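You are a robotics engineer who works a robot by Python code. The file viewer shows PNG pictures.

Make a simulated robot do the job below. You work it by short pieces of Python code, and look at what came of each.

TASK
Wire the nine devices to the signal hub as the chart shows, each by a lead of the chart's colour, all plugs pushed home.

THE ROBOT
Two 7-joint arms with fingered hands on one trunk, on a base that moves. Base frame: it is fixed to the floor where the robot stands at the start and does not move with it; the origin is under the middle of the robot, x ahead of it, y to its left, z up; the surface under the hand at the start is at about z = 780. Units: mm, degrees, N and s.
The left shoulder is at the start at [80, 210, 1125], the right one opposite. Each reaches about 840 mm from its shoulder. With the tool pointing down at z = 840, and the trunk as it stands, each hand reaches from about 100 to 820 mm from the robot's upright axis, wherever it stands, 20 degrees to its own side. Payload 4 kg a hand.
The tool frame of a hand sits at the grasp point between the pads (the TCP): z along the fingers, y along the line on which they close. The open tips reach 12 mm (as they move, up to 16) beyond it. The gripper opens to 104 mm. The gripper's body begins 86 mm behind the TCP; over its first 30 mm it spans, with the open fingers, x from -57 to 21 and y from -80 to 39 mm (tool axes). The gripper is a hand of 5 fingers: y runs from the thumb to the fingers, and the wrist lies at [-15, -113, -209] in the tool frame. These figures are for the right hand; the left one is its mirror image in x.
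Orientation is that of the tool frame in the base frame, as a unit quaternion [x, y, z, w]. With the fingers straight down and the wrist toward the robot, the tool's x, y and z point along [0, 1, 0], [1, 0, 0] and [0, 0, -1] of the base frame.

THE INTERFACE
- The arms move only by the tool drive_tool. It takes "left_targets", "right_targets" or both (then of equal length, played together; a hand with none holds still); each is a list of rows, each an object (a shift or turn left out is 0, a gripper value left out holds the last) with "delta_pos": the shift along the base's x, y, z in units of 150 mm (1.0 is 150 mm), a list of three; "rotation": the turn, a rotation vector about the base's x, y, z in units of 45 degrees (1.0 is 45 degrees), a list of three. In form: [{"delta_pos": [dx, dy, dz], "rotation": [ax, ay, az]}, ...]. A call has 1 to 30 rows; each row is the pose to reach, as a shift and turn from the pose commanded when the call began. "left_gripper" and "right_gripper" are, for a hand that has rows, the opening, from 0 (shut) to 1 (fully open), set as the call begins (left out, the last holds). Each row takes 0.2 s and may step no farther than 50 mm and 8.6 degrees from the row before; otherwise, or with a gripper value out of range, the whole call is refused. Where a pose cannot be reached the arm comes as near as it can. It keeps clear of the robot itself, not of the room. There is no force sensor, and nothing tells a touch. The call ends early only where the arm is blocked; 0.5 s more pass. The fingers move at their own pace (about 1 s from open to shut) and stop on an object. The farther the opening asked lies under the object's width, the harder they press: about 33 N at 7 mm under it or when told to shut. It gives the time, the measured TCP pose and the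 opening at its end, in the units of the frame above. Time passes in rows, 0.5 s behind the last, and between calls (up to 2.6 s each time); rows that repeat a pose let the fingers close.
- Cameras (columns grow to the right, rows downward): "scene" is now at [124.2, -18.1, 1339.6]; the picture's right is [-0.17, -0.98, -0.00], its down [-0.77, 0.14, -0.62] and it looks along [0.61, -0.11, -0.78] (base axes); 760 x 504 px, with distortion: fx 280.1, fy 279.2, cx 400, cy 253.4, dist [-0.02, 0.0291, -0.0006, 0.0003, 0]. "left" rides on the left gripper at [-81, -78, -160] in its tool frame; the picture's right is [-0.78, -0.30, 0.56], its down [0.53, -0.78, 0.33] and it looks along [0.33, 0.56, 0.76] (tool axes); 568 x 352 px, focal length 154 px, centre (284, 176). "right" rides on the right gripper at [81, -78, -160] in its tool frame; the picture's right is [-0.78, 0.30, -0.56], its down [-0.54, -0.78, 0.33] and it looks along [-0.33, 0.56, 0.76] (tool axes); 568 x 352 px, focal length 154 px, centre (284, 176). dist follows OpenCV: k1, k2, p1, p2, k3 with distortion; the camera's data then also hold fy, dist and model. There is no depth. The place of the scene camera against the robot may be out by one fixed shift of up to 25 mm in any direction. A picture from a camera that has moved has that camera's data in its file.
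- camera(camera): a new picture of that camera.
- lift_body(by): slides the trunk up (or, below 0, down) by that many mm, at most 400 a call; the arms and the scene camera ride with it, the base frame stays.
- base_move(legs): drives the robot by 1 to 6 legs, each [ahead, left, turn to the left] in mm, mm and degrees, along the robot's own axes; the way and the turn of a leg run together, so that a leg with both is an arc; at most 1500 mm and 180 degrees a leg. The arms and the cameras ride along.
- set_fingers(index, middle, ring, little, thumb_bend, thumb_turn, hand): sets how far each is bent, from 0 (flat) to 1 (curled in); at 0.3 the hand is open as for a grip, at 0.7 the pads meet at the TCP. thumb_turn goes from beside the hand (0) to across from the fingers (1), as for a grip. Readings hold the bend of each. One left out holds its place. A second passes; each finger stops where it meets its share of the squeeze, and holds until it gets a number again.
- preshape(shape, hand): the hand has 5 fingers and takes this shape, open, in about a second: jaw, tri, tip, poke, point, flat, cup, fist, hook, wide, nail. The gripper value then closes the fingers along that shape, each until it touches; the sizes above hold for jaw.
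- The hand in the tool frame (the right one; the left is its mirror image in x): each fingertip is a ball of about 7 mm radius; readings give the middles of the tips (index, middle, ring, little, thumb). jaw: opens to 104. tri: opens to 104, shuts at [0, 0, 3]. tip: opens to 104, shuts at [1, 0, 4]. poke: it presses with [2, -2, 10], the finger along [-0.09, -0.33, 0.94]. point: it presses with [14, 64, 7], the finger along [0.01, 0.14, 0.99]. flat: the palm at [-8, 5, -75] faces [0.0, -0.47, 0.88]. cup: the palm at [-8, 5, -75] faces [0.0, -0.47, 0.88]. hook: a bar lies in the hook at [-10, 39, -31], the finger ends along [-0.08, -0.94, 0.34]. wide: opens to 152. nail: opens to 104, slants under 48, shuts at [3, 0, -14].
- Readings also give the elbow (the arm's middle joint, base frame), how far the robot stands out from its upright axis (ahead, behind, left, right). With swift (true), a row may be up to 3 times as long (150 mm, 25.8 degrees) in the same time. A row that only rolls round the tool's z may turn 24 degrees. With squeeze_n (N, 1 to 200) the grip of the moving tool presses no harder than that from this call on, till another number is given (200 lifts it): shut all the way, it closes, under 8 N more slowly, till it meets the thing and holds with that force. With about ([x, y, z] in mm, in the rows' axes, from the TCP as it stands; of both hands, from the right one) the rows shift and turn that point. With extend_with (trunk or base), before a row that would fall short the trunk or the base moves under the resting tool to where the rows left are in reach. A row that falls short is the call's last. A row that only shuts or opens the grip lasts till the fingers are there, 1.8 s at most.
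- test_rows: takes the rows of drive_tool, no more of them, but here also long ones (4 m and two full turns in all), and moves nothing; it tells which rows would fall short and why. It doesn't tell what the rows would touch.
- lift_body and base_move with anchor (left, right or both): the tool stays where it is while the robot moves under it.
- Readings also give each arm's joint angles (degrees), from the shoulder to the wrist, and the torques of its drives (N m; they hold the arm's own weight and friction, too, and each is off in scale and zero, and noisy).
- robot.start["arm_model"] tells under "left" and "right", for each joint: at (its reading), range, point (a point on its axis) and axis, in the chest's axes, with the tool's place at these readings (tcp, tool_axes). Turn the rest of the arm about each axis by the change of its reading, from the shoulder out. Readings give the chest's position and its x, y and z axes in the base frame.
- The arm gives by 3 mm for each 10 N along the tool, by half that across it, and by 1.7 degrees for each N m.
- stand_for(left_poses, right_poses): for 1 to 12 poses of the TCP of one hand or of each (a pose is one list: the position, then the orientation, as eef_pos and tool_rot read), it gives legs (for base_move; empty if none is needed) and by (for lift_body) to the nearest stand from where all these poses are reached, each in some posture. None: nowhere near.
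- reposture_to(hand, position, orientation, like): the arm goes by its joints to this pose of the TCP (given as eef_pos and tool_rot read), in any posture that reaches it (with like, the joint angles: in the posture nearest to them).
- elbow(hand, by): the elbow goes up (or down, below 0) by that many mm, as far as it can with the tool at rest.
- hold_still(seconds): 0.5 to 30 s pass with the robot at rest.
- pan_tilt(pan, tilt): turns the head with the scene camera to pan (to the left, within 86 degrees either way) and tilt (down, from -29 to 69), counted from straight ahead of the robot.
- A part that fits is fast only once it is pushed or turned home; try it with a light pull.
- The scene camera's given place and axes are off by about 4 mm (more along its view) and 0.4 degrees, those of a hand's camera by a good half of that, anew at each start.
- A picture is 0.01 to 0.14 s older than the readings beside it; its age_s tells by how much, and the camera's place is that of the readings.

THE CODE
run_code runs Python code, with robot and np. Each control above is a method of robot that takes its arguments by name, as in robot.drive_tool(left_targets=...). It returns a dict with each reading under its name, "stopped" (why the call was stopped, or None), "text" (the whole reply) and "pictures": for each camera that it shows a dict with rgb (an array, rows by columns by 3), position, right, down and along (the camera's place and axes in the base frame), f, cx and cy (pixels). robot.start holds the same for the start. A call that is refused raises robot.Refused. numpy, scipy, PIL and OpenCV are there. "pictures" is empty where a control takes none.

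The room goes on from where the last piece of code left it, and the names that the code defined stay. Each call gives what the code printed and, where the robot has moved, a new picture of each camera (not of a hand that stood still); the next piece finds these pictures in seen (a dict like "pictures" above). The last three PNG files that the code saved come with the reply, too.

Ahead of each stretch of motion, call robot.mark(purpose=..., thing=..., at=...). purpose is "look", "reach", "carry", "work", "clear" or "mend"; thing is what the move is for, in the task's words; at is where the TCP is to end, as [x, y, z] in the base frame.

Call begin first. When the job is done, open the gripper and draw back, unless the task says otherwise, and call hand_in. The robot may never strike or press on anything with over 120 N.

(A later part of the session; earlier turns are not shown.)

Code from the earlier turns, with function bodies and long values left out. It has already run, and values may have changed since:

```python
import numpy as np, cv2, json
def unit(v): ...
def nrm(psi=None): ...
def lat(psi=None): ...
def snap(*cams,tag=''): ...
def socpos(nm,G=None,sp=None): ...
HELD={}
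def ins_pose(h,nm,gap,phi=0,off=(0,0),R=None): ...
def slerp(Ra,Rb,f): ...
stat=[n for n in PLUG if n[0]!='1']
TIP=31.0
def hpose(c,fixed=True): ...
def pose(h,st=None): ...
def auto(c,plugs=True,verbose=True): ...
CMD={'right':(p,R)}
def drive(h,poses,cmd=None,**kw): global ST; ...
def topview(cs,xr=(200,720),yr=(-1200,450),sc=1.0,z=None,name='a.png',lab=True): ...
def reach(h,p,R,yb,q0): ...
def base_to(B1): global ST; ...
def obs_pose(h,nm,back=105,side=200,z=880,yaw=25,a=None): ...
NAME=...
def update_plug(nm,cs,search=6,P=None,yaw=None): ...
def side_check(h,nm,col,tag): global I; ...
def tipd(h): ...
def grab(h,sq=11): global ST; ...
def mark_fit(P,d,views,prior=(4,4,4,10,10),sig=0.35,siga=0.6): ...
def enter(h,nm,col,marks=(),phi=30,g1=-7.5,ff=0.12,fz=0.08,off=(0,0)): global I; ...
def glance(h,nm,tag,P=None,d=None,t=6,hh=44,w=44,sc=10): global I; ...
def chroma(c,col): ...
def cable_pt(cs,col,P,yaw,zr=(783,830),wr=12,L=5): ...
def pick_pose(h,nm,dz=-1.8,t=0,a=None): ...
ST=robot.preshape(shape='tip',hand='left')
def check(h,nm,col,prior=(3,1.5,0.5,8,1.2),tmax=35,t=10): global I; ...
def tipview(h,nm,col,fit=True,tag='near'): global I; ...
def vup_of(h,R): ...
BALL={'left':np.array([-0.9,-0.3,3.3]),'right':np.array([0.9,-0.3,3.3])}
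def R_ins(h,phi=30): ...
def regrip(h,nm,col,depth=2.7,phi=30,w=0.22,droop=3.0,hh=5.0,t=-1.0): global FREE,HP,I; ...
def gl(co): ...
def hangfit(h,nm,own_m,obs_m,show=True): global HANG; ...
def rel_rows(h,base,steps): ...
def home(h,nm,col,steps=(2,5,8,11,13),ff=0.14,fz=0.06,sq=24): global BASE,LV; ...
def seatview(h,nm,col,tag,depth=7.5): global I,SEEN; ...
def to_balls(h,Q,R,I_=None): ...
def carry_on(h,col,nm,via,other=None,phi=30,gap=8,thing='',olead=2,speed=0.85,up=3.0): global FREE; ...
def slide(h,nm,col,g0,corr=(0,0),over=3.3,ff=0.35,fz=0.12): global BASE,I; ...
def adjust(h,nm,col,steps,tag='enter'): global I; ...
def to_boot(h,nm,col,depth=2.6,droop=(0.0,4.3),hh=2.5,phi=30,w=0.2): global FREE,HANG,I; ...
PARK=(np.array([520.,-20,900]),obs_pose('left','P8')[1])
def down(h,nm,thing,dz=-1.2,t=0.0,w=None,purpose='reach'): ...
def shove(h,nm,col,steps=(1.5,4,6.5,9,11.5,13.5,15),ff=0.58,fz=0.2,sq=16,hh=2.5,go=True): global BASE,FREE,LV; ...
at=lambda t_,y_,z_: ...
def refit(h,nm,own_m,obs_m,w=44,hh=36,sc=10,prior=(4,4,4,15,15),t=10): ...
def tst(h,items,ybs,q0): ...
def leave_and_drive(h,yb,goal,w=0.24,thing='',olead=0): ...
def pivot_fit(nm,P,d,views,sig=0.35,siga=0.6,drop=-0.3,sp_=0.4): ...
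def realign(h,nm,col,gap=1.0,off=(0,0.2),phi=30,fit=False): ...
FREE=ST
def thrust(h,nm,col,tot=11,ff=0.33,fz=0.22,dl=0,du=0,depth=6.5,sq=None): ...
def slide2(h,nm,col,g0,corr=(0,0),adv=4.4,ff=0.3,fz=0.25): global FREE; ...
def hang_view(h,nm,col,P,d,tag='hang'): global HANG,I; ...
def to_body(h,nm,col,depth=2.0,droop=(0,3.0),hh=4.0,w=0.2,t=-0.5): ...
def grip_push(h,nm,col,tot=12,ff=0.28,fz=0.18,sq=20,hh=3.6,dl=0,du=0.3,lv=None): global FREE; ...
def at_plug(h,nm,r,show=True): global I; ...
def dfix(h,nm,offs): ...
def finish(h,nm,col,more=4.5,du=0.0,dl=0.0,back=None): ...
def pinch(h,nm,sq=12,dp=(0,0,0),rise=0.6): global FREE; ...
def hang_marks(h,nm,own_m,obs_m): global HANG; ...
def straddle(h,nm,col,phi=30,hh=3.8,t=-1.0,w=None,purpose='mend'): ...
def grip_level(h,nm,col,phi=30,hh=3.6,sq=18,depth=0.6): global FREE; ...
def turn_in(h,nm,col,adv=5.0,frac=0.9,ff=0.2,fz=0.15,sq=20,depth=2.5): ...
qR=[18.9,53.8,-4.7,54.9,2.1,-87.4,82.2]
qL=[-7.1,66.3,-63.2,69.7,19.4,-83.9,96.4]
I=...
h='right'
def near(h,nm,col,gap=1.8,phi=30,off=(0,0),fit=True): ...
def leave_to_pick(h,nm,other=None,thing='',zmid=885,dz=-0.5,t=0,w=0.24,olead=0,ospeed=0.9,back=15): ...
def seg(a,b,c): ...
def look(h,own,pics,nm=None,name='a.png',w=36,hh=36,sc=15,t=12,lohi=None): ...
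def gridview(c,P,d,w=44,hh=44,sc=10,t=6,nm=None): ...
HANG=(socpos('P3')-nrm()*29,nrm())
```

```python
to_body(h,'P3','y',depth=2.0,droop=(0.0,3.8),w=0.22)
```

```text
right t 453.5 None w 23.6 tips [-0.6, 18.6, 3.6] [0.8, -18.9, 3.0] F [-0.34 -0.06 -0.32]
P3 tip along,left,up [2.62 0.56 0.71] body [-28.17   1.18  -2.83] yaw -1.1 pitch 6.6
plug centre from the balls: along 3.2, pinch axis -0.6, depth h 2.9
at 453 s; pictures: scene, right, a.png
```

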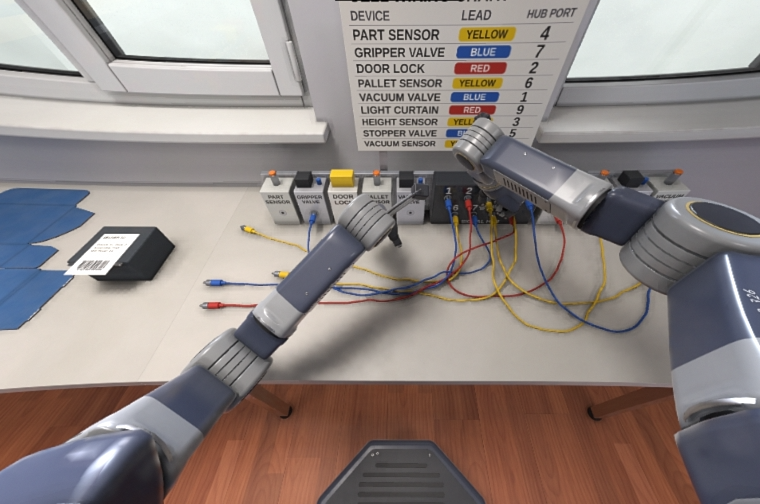

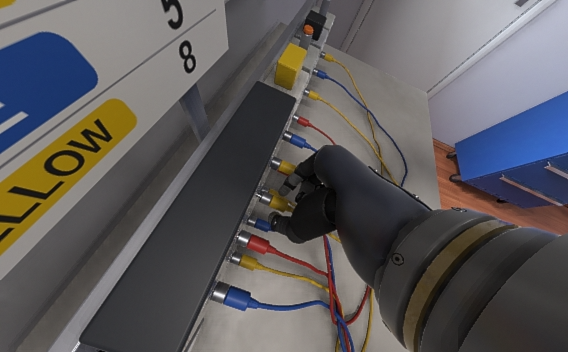

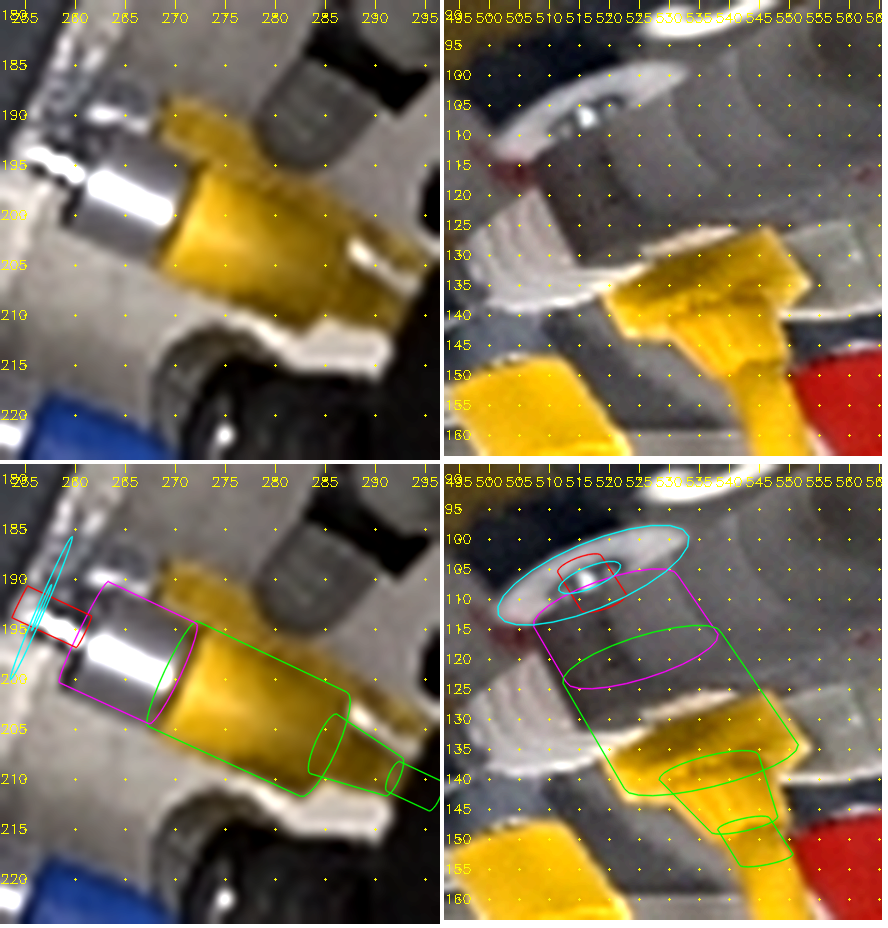

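```python
def grip_push(h,nm,col,tot=12,ff=0.28,fz=0.18,sq=20,hh=3.6,dl=0,du=0.2,lv=None):
    global FREE
    P,d=HANG; p,R=hpose(I[h]); e=P-(p+R@BALL[h]); v=vup_of(h,R); ey,eh=e@R[:,1],e@v-hh; sg=1 if h=='right' else -1
    robot.mark(purpose='work',thing='plug home in '+NAME[nm],at=(CMD[h][0]+nrm()*6).round(1).tolist()); pc,Rc=CMD[h]
    if abs(ey)>1.6 or eh<-1.3 or eh>2.2: drive(h,[(pc+R[:,1]*ey+v*eh,Rc)],cmd=CMD[h]); pc,Rc=CMD[h]; ey=eh=0
    FREE=ST; L=(np.array([d@lat(),d[2]])*(TIP-1.5) if lv is None else np.array(lv))+[dl,du]+np.array([R[:,1]@lat(),R[2,1]])*ey*0.7; print('level by',L)
    ss=np.r_[0,0,np.linspace(1.5,tot,int(np.ceil((tot-1.5)/2.3))+1)]
    st=[(s,L[0]*min(1,s/3)+sg*ff*np.clip(s-0.5,0,9),L[1]*min(1,s/3)+fz*np.clip(s-0.5,0,9)) for s in ss]
    drive(h,rel_rows(h,CMD[h],st),cmd=CMD[h],**{h+'_gripper':0.0,'squeeze_n':sq}); print('tipd',round(tipd(h),1)); seatview(h,nm,col,'push',6.5)
grip_push(h,'P3','y',ff=0.36,fz=0.1,du=0.2,dl=0.0)
```

```text
level by [-0.18  3.62]
right t 456.1 None w 9.1 tips [1.3, 11.6, 4.3] [-2.2, -10.5, 2.4] F [13.03  2.7   0.92]
tipd 22.1
P3 tip along,left,up [ 7.67 -3.26 -0.38] body [-23.26  -1.11  -0.09] yaw -4.0 pitch -0.5
balls mid [-25.    1.1  -4.2]
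at 456 s; pictures: scene, right, a.png
```

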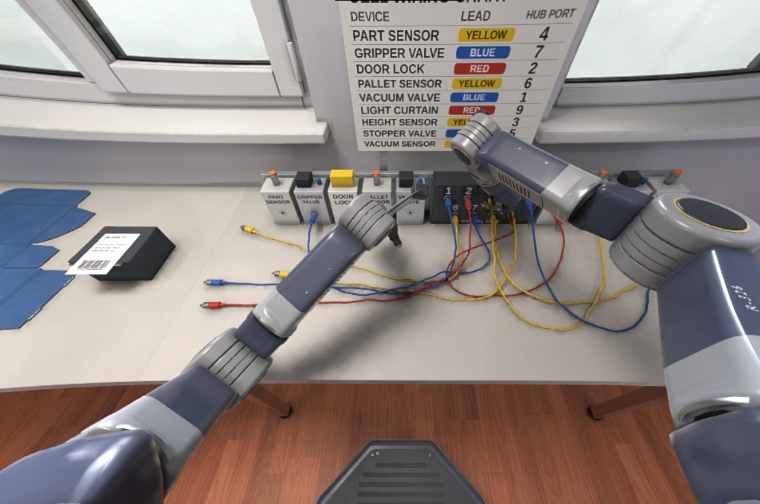

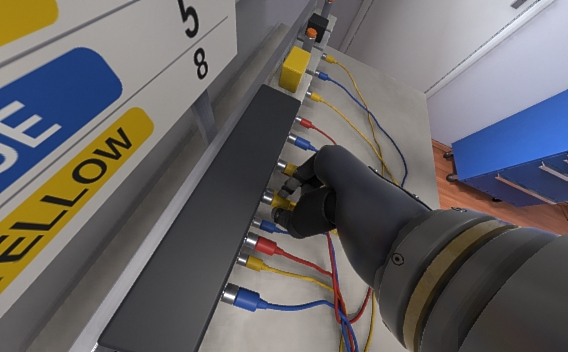

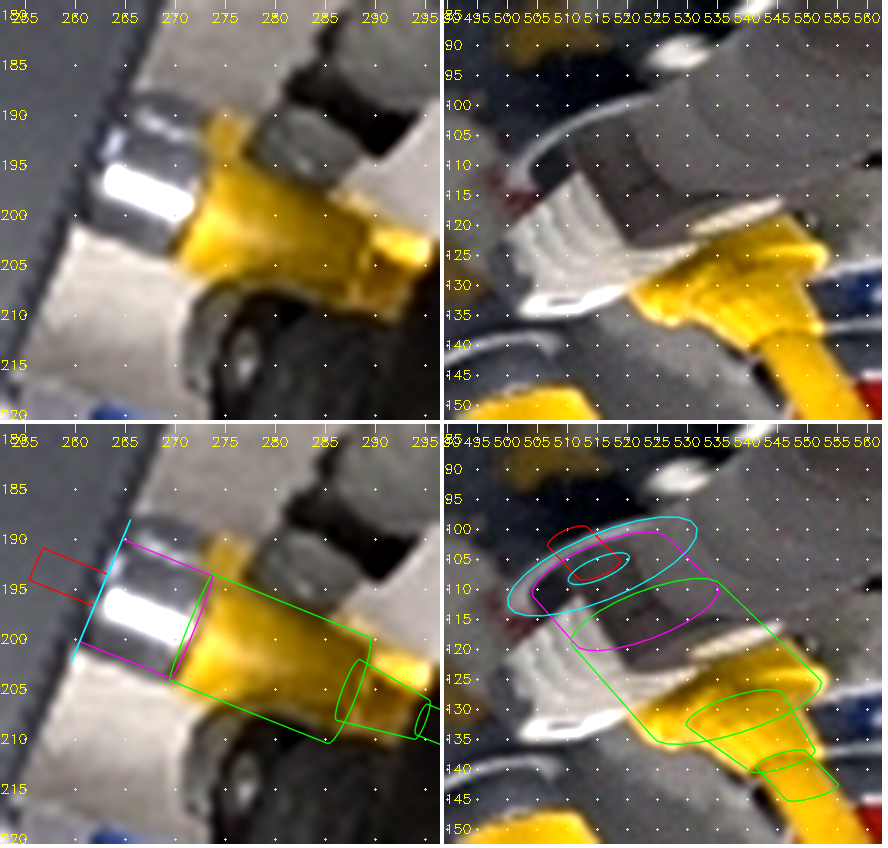

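```python
finish(h,'P3','y',more=2.5,dl=-0.6,du=0.2,back=9.0); print(tipd(h))
S=snap('scene','left',tag='plan rest')
for c in S.values(): auto(c,verbose=False)
topview([S['scene'],S['left']],xr=(330,720),yr=(-760,100),sc=1.6,name='b.png')
```

```text
right t 457.3 None w 9.0 tips [1.3, 11.6, 4.3] [-0.2, -12.8, 1.6] F [-2.38 -0.61  2.36]
P3 tip along,left,up [ 9.31 -0.08  0.04] body [-21.69   0.34   0.04] yaw -0.8 pitch -0.0
balls mid [-25.5   2.   -3.2]
24.4
at 457 s; pictures: scene, a.png, b.png
```

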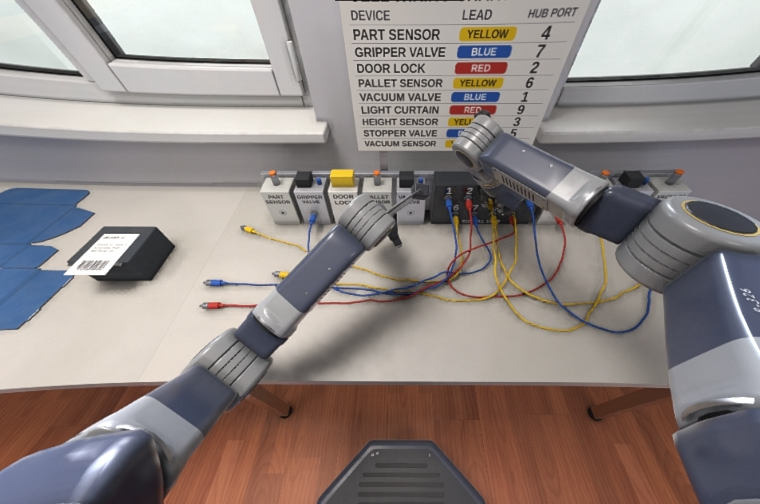

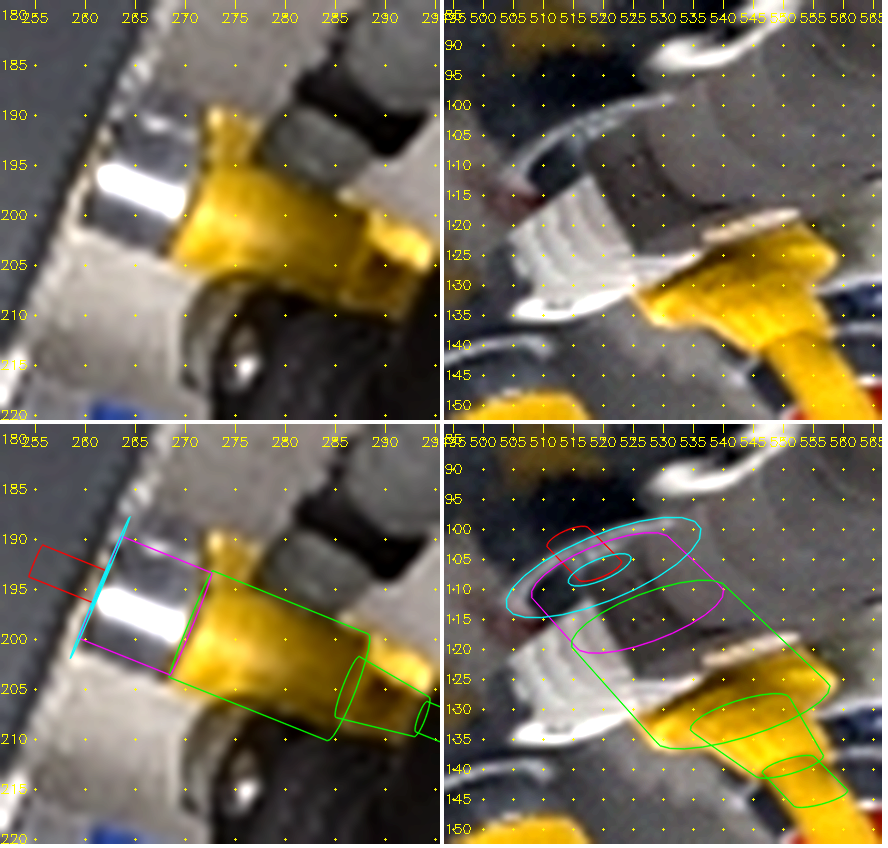

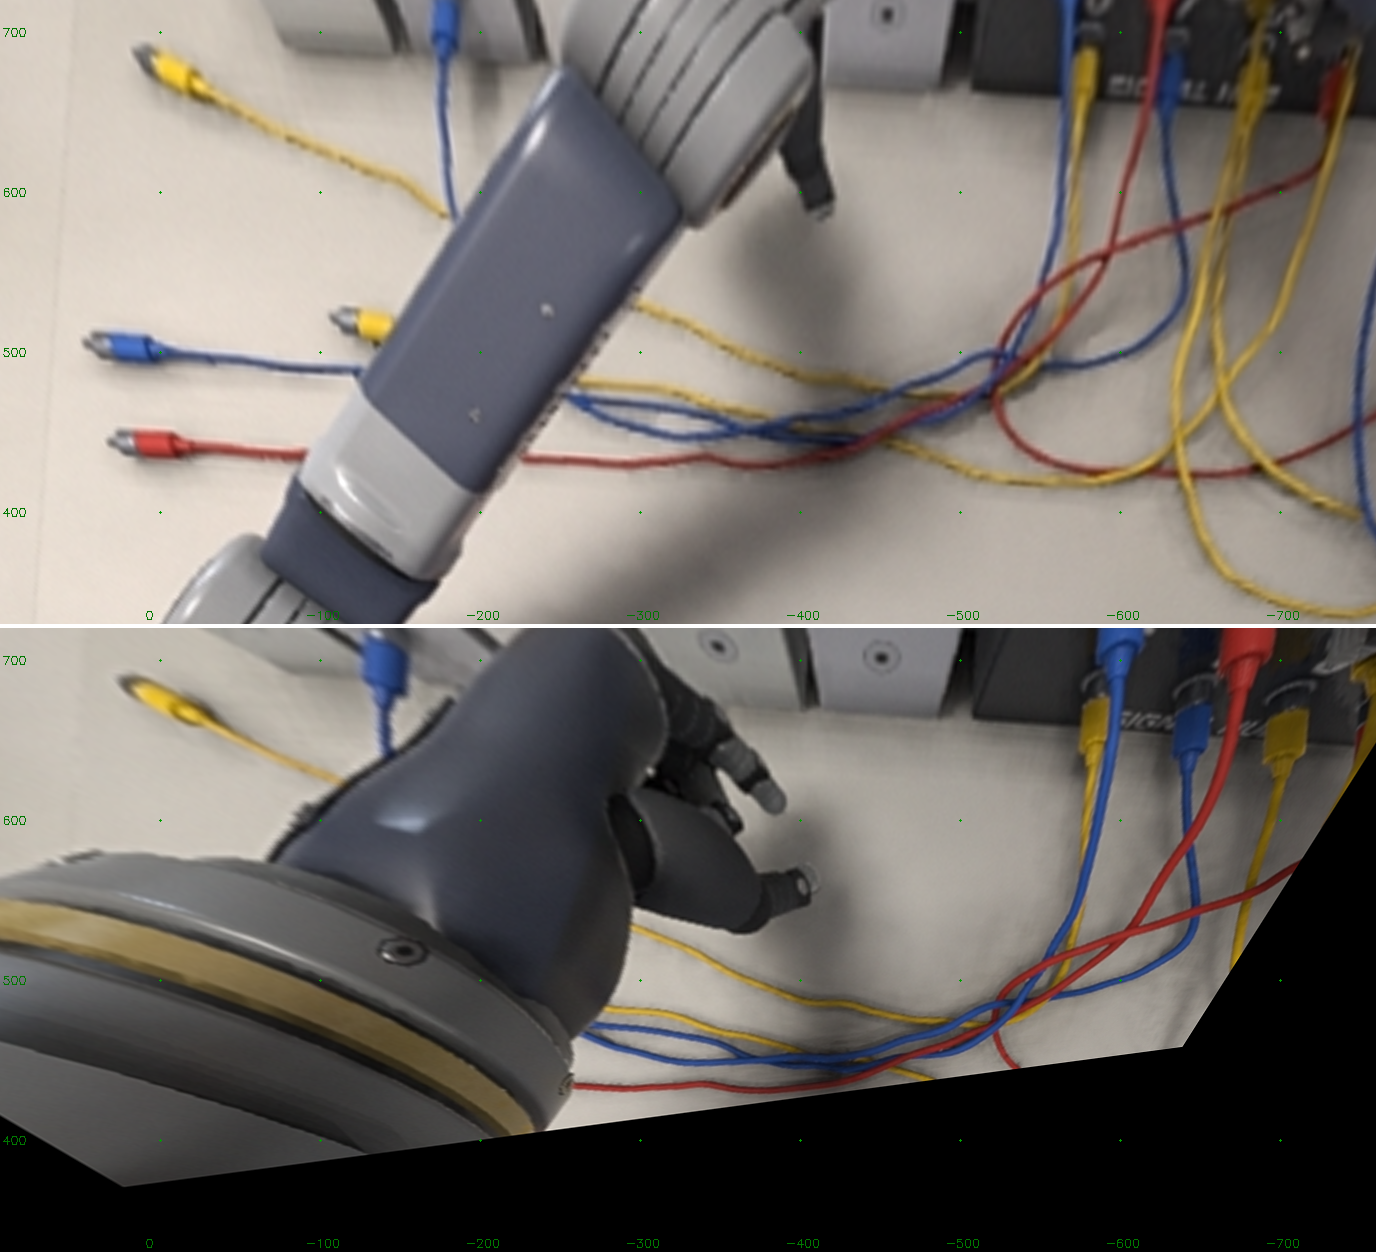

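```python
HELD['right']=(np.array([1.0,-1.0,4.0]),unit(np.array([0.92,0,0.39])))
ybs=[-250,-200,-150,-100,-50,0]
items=[(n,pick_pose('right',n,-0.5)) for n in('5L','3L','6L','4L')]+[(n,ins_pose('right',n,-9,18)) for n in('VACV','PALLET','DOOR','PART')]
tst('right',items,ybs,qR)
tst('left',[(n,obs_pose('left',n,100,225,880,25)) for n in('VACV','PALLET','DOOR','PART')],ybs,qL)
for yb in(-100,-50,0):
    print(yb); 
    for n,(p,R) in items: q,e,el=reach('right',p,R,yb,qR); print('  ',n,q.round(0),el.round(0))
print([ (n,socpos(n).round(0)) for n in('PART','DOOR','PALLET','VACV')])
```

```text
right 5L [501.  13. 792.] -250:0.0 -200:0.0 -150:0.0 -100:0.0 -50:0.0 0:0.0
right 3L [669. -16. 792.] -250:39.8 -200:13.4 -150:0.0 -100:0.0 -50:0.0 0:0.0
right 6L [441.  -4. 792.] -250:0.0 -200:0.0 -150:0.0 -100:0.0 -50:0.0 0:0.0
right 4L [ 513. -141.  792.] -250:0.0 -200:0.0 -150:0.0 -100:0.0 -50:0.0 0:0.0
right VACV [ 643. -450.  829.] -250:0.0 -200:0.0 -150:0.0 -100:0.0 -50:0.0 0:0.0
right PALLET [ 649. -365.  829.] -250:0.0 -200:0.0 -150:0.0 -100:0.0 -50:0.0 0:0.0
right DOOR [ 655. -280.  829.] -250:0.0 -200:0.0 -150:0.0 -100:0.0 -50:0.0 0:0.0
right PART [ 666. -111.  829.] -250:48.2 -200:26.6 -150:6.9 -100:0.0 -50:0.0 0:0.0
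left VACV [ 583. -218.  880.] -250:0.0 -200:0.0 -150:0.0 -100:0.0 -50:0.0 0:0.0
left PALLET [ 589. -133.  880.] -250:0.0 -200:0.0 -150:0.0 -100:0.0 -50:0.0 0:0.0
left DOOR [595. -49. 880.] -250:0.0 -200:0.0 -150:0.0 -100:0.0 -50:0.0 0:0.0
left PART [606. 121. 880.] -250:0.0 -200:0.0 -150:0.0 -100:0.0 -50:0.0 0:0.0
-100
   5L [-15.  34. -38.  81.   2. -71.  64.] [ 215. -296.  869.]
   3L [-26.  58. -25.  37.  -6. -59.  79.] [ 290. -231.  951.]
   6L [-11.  24. -42.  95.  -1. -75.  62.] [ 170. -314.  846.]
   4L [  4.  21. -33.  96.   4. -73.  47.] [ 151. -338.  841.]
   VACV [ 11.  52. -12.  58. -10. -89.  97.] [ 275. -375.  925.]
   PALLET [  2.  52. -13.  58. -12. -93. 106.] [ 282. -342.  925.]
   DOOR [ -7.  55. -15.  53. -13. -95. 116.] [ 293. -305.  937.]
   PART [-28.  71. -16.  21. -12. -88. 134.] [ 317. -207. 1012.]
-50
   5L [ -7.  29. -38.  89.   4. -72.  57.] [ 193. -269.  855.]
   3L [-18.  52. -26.  48.  -4. -62.  74.] [ 284. -217.  927.]
   6L [ -4.  17. -39. 102.   0. -75.  52.] [ 136. -277.  834.]
   4L [ 10.  18. -28.  99.   9. -73.  37.] [ 135. -291.  835.]
   VACV [ 16.  53. -10.  55.  -9. -87.  92.] [ 276. -344.  930.]
   PALLET [  7.  51. -12.  59. -11. -91. 101.] [ 280. -311.  924.]
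   DOOR [ -2.  53. -14.  57. -12. -94. 110.] [ 289. -277.  929.]
   PART [-21.  64. -16.  36. -13. -92. 129.] [ 314. -191.  977.]
0
   5L [  0.  23. -36.  95.   6. -72.  48.] [ 169. -233.  844.]
   3L [-11.  48. -27.  56.  -1. -64.  68.] [ 275. -197.  910.]
   6L [  1.  11. -33. 108.   3. -75.  40.] [ 104. -228.  828.]
   4L [ 15.  16. -23. 101.  14. -74.  27.] [ 126. -242.  832.]
   VACV [ 21.  55.  -9.  51.  -8. -83.  87.] [ 280. -314.  940.]
   PALLET [ 13.  52. -11.  57. -10. -89.  95.] [ 281. -281.  926.]
   DOOR [  4.  52. -13.  59. -12. -93. 105.] [ 287. -248.  925.]
   PART [-15.  59. -16.  45. -13. -94. 123.] [ 310. -170.  956.]
[('PART', array([ 691., -111.,  826.])), ('DOOR', array([ 679., -280.,  826.])), ('PALLET', array([ 673., -365.,  826.])), ('VACV', array([ 668., -449.,  826.]))]
at 457 s; pictures: none, as the robot has not moved
```

```python
pg,Rg=pick_pose('right','5L',-0.5)
PARK2=(np.array([470,320,930.]),PARK[1])
goal={'left':PARK2,'right':(pg+[0,0,100],Rg)}
B1=leave_and_drive('right',-50,goal,w=0.22,thing='yellow plug in hub port 3')
if B1 is not None:
    robot.mark(purpose='reach',thing='blue lead for the VACUUM VALVE',at=pg.round(1).tolist()); base_to(B1)
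    if '8L' in stat: stat.remove('8L')
    I=snap('scene','left','right',tag='at -50')
    for c in I.values(): auto(c)
    topview([I['scene']],xr=(250,760),yr=(-800,350),sc=1.35,name='b.png')
```

```text
rows 18 t 462.1 None left [444.6, -14.2, 929.5] w 25.9 q [ 71.  39. -31. 110.  46. -99.  20.] el [122. -12. 876.] right [478.1, -321.9, 893.5] w 22.6 q [ 14.  83. -91.  96.  46. -67.  98.] el [ 312. -709. 1085.]
base [-2.0, -46.1, -3.6] None t 464.8 L [467.3, 322.3, 931.6] R [500.7, 12.8, 892.7]
locate 437 scene pts 3 edges 101 fix [ 0.46 -0.1   0.62  0.02  0.02 -0.05] sd [0.73 0.9  0.77] rms 0.28
locate 438 left pts 4 edges 0 fix [-0.17 -0.68 -0.29  0.   -0.01  0.05] sd [0.71 0.77 0.7 ] rms 0.79
locate 439 right pts 3 edges 77 fix [-0.26 -0.13  0.43  0.03 -0.02  0.05] sd [0.47 0.64 0.54] rms 0.24
at 465 s; pictures: scene, right, left, b.png
```

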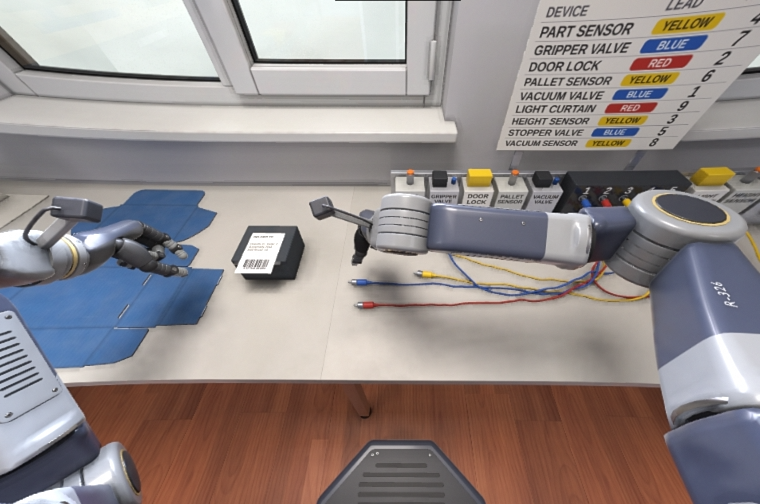

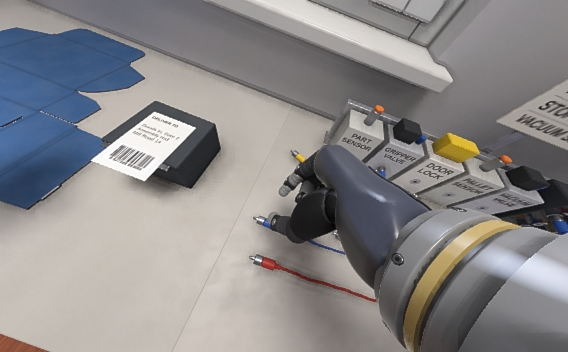

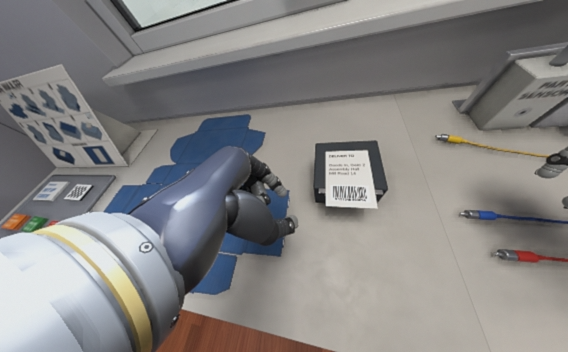

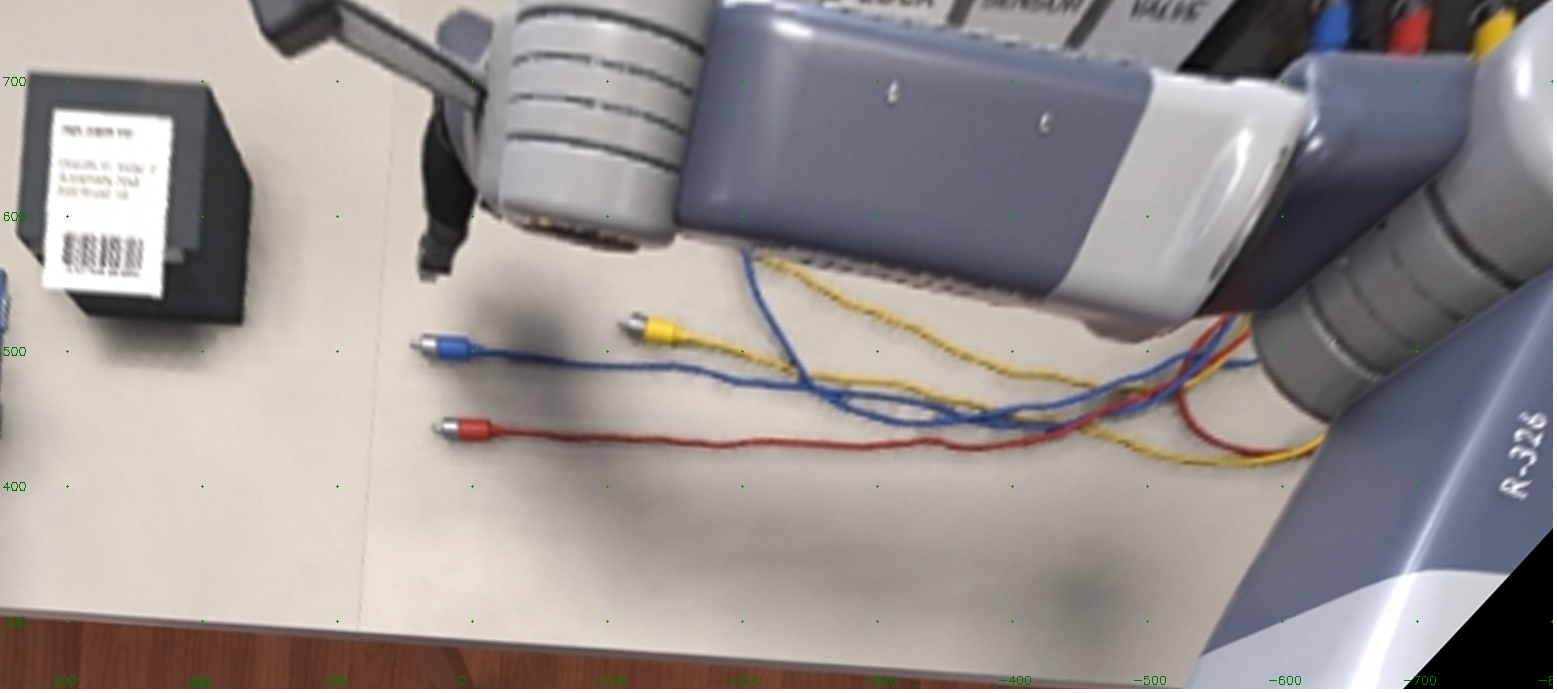

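```python
update_plug('5L',[I['scene'],I['left']],search=5); update_plug('6L',[I['scene'],I['left']],search=5); update_plug('3L',[I['left']],search=5)
down(h,'5L','blue lead for the VACUUM VALVE',dz=-0.5,t=0.5,w=0.24); CMD[h]=pose(h)
```

```text
5L [500.67  14.53 789.29] 84.6 q 0.076 moved [-0.36 -0.96]
6L [440.49  -1.83 789.29] 86.9 q 0.084 moved [ 0.09 -0.07]
3L [670.01 -14.14 789.29] 60.9 q 0.066 moved [-0.11 -0.41]
rows 11 t 467.3 None right [500.9, 12.6, 792.7] w 25.6 q [  14.   71. -101.   90.   31.  -59.  104.] el [ 331. -368. 1027.]
pinch-plug along,side,up [-0.57  0.09  0.18] tips [-0.3, 18.9, 4.6] [0.2, -19.2, 2.2]
seen: [-0.81  0.39  0.06] yaw 2.2 fix [ 1.24  0.14 -0.45]
at 467 s; pictures: scene, right, a.png
```

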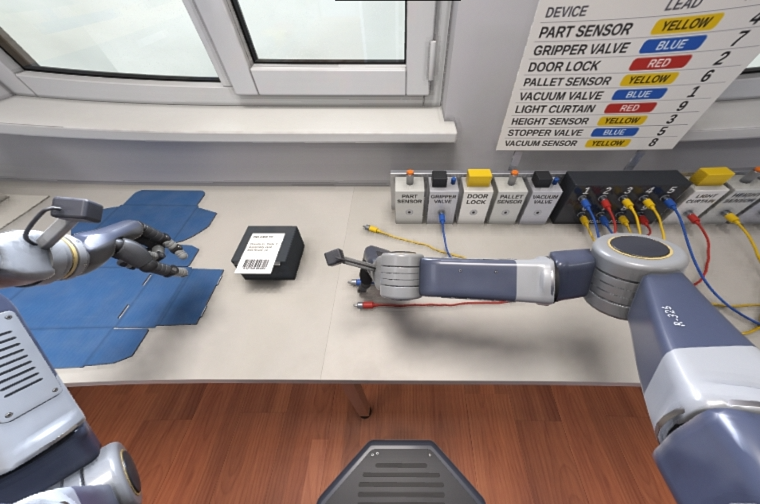

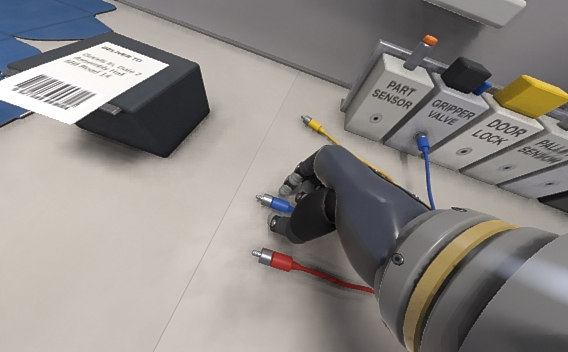

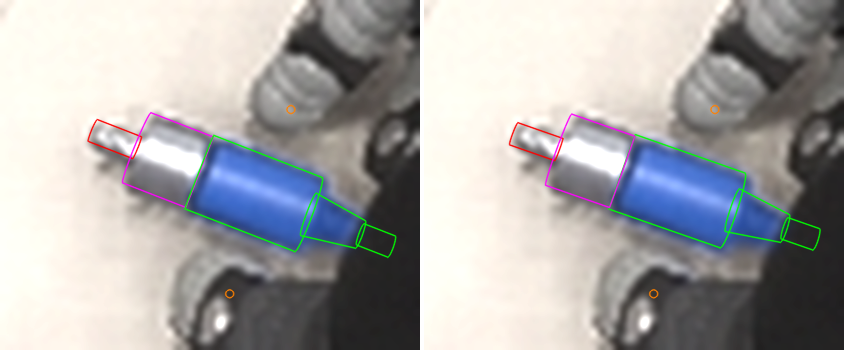

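```python
pinch(h,'5L',dp=(0.3,0,-0.1),rise=0.5)
```

```text
right t 469.3 None w 8.8 tips [1.5, 10.1, 3.7] [0.1, -13.0, 3.4] F [-0.87  0.06  0.63]
tip distance 23.1 ball heights [0.1, 0.2]
HELD [ 0.28 -1.45  3.49]
at 469 s; pictures: scene, right
```

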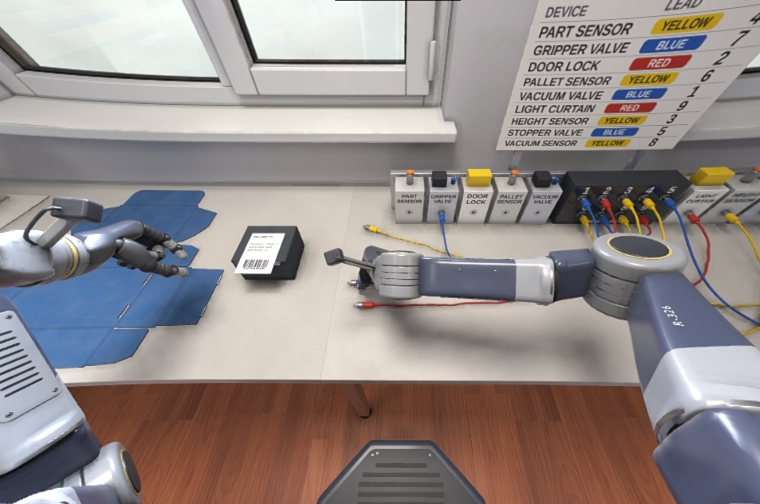

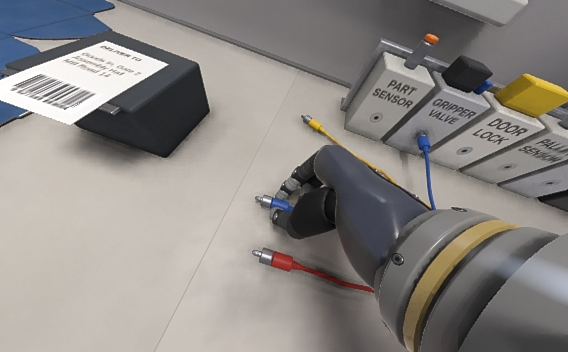

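```python
stat[:]=['3L','6L']
p0=CMD[h][0]; po=obs_pose('left','VACV',100,225,870,25)
carry_on(h,'b','VACV',[(p0+[0,0,14],0.01),(p0+[-8,-30,58],0.15),((475,-150,886),0.5),((480,-320,905),0.85),((528,-448,902),1.0),((575,-452,858),1.0)],other=[((515,-40,918),slerp(pose('left')[1],po[1],.7)),po],olead=6,gap=9,up=0.7,phi=20,thing='blue plug to the VACUUM VALVE')
```

```text
rows 24 t 475.2 None left [584.4, -218.0, 870.1] w 25.9 q [-14.  60. -51.  65.   8. -83.  92.] el [337.  95. 960.] right [625.1, -448.0, 830.9] w 8.7 q [ 43.  74. -79.  62.  47. -79. 120.] el [ 245. -484. 1030.]
fix [-0.24  0.88  0.62] [ 0.83  0.21 -0.26] tips [0.9, 11.7, 4.2] [0.4, -12.5, 1.8] w 8.7
dx [ 1.49 -0.81 -0.14  2.45 -1.02] P [ 1.71 -2.26  3.95] d [92.66  4.27 37.37] tip [30.43 -0.94 15.53] score 19.2
VACV tip along,left,up [-10.09   2.15   0.3 ] yaw -2.8 pitch 0.1
at 475 s; pictures: scene, right, left, a.png
```

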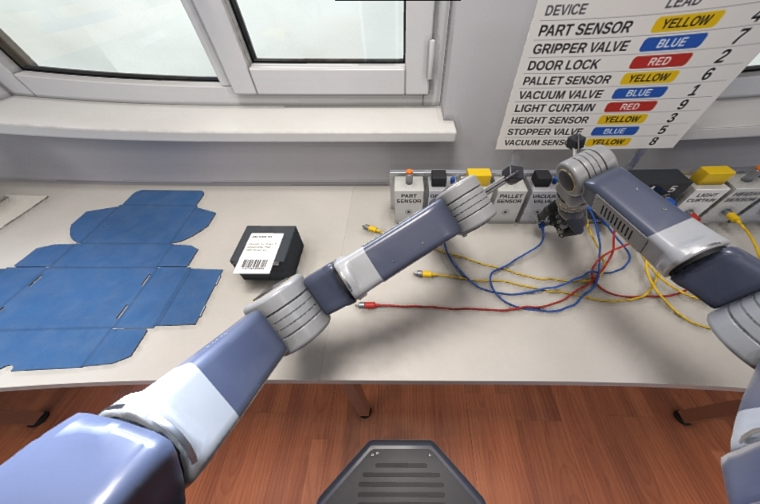

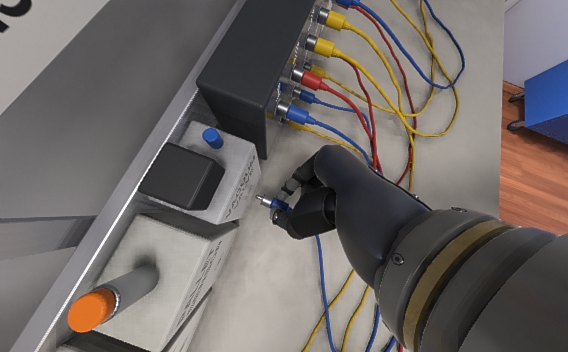

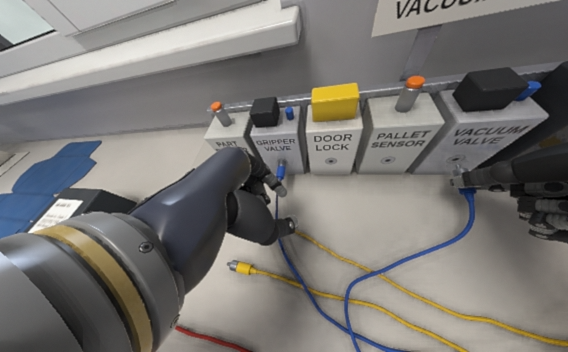

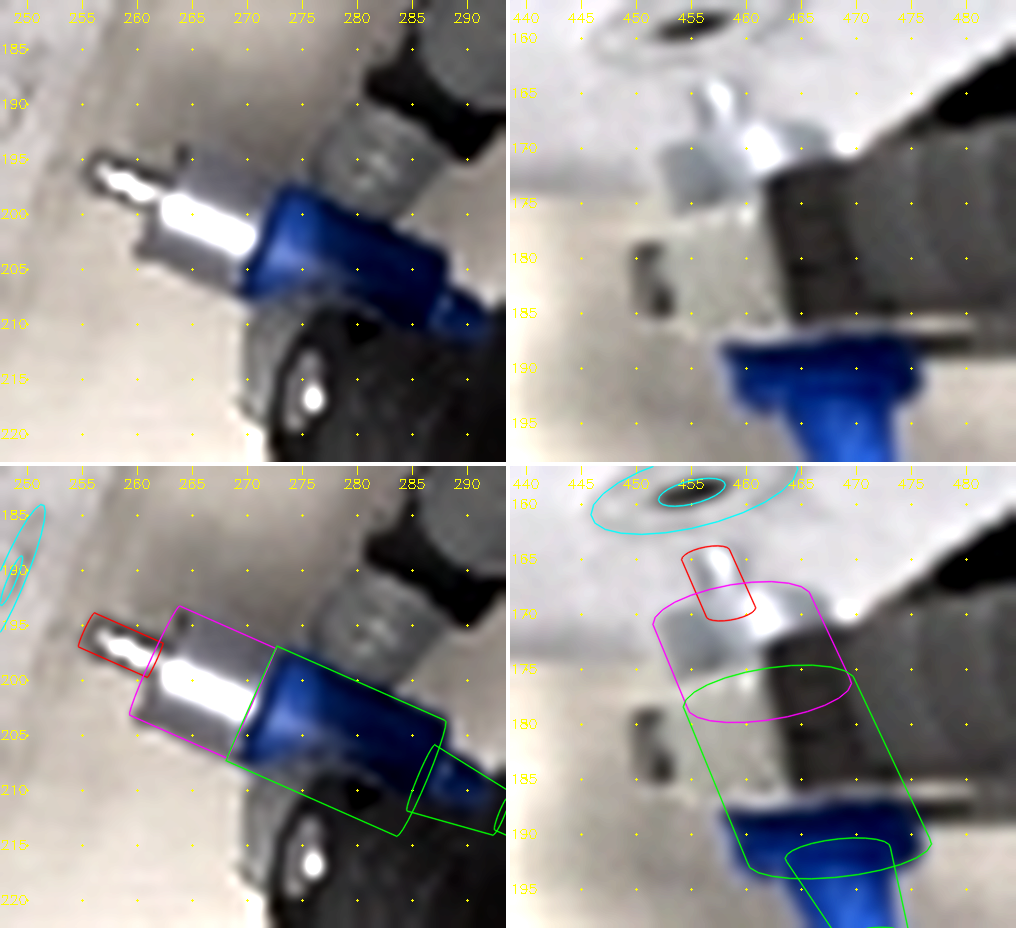

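```python
dfix(h,'VACV',[(29,0.7),(17,0.6),(-9,-0.6)]); CMD[h]=pose(h)
near(h,'VACV','b',gap=1.6,phi=20,off=(0,0.1),fit=False)
```

```text
depth [ 0.24 -2.98] res [-0.07  0.2  -0.13] P [ 1.61 -2.17  4.15] d [94.4   2.27 32.9 ]
VACV tip along,left,up [-10.14   2.21   1.67] yaw -2.6 pitch 3.0
VACV tip along,left,up [-10.14   2.21   1.67] yaw -2.6 pitch 3.0
right t 476.2 None w 8.7 tips [0.9, 11.7, 4.2] [0.4, -12.5, 1.8] F [ 0.24 -0.16  0.94]
hand: VACV tip along,left,up [-0.69  1.04 -2.04] yaw -0.1 pitch -0.0
at 476 s; pictures: scene, right, a.png
```

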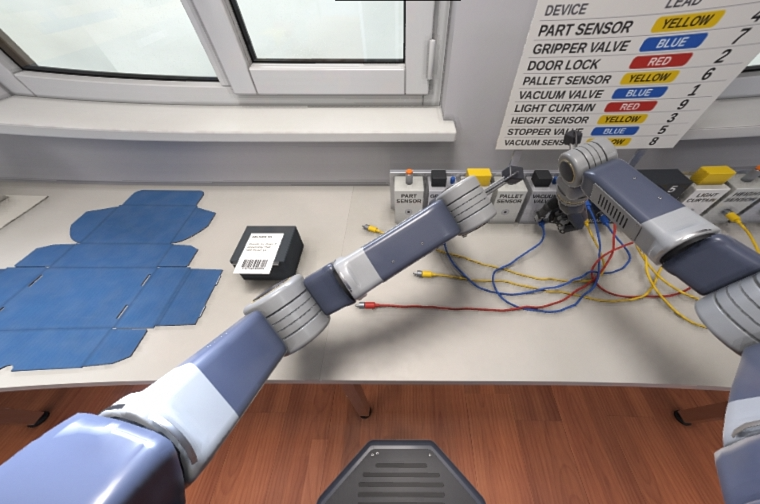

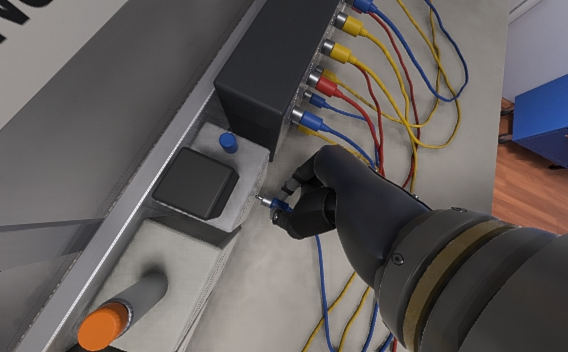

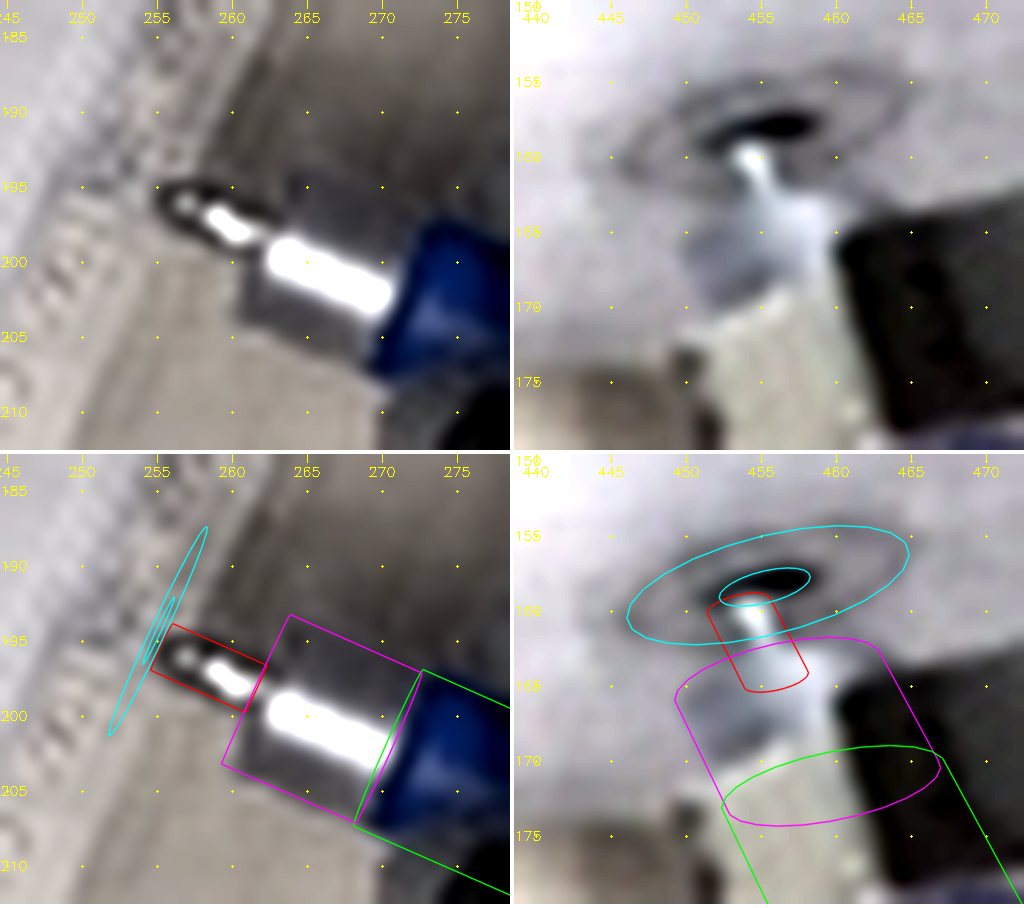

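```python
HELD[h]=(HELD[h][0]-HELD[h][1]*0.6+[0,-0.3,0],HELD[h][1])
drive(h,rel_rows(h,CMD[h],[(0.0,-1.2,1.7)]),cmd=CMD[h]); tipview(h,'VACV','b',fit=False)
```

```text
right t 476.8 None w 8.7 tips [0.9, 11.7, 4.2] [0.4, -12.5, 1.8] F [ 0.77 -0.34 -0.92]
hand: VACV tip along,left,up [-1.93  0.25  0.61] yaw -0.2 pitch 0.0
at 477 s; pictures: scene, a.png
```

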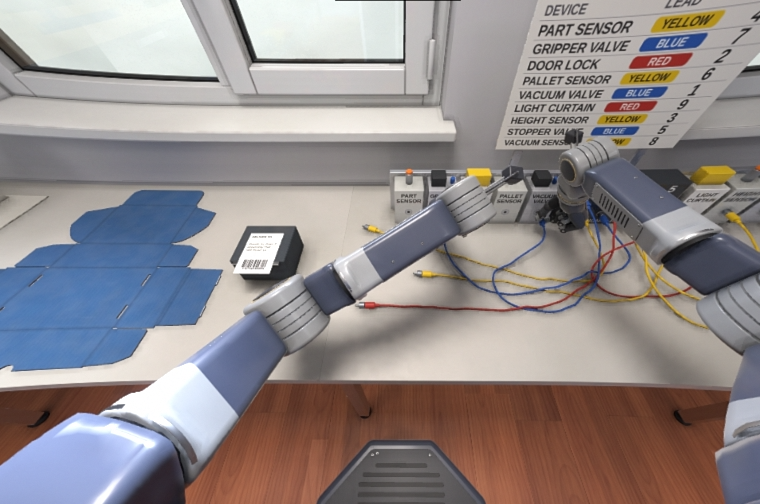

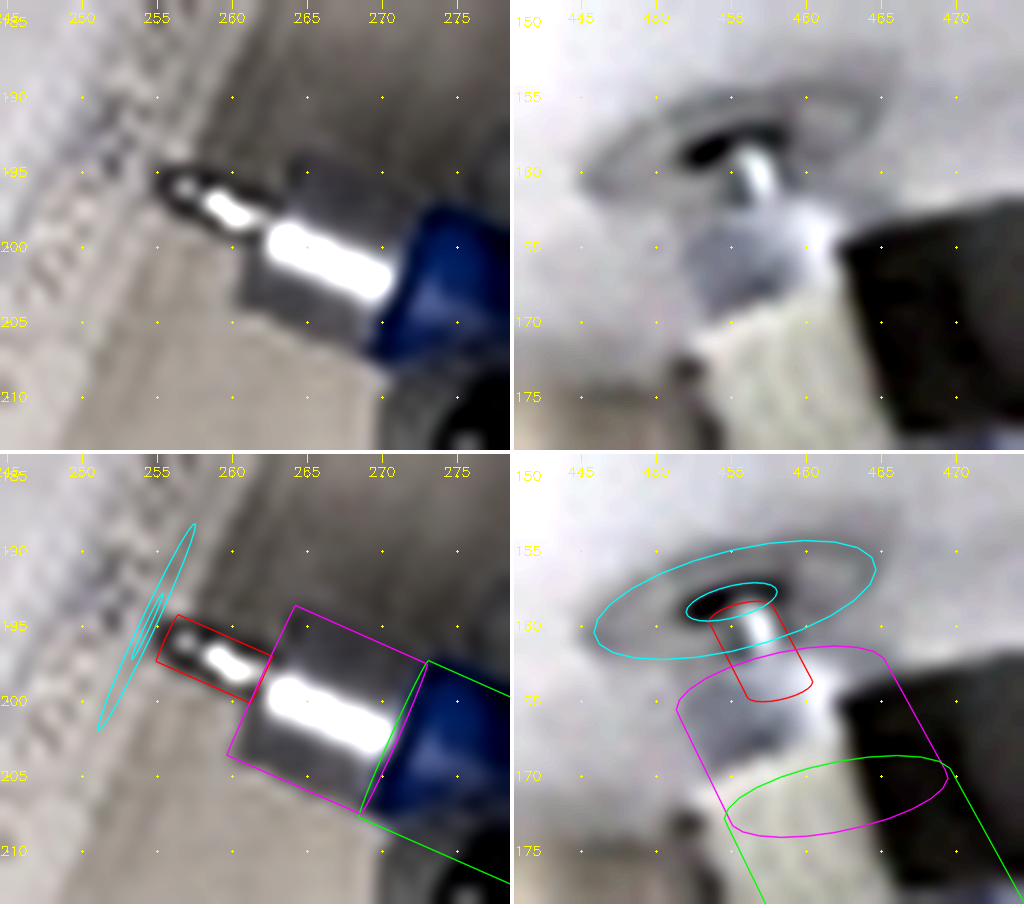

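```python
slide2(h,'VACV','b',1.8,corr=(-0.25,-0.6),adv=5.0,ff=0.42,fz=0.18)
```

```text
right t 478.0 None w 8.2 tips [0.8, 9.3, 4.7] [-0.8, -12.1, 2.9] F [3.95 0.47 0.81]
hand: VACV tip along,left,up [2.99 0.56 2.  ] yaw -0.1 pitch -0.1
dx [-1.48 -0.21 -0.01  0.8  -0.06] P [-0.35 -2.73  3.46] d [94.4   3.67 32.79] tip [28.92 -1.59 13.62] score 14.4
plug: VACV tip along,left,up [1.51 0.34 1.96] yaw -0.9 pitch -0.3
tipd 21.4
at 478 s; pictures: scene, right, a.png
```

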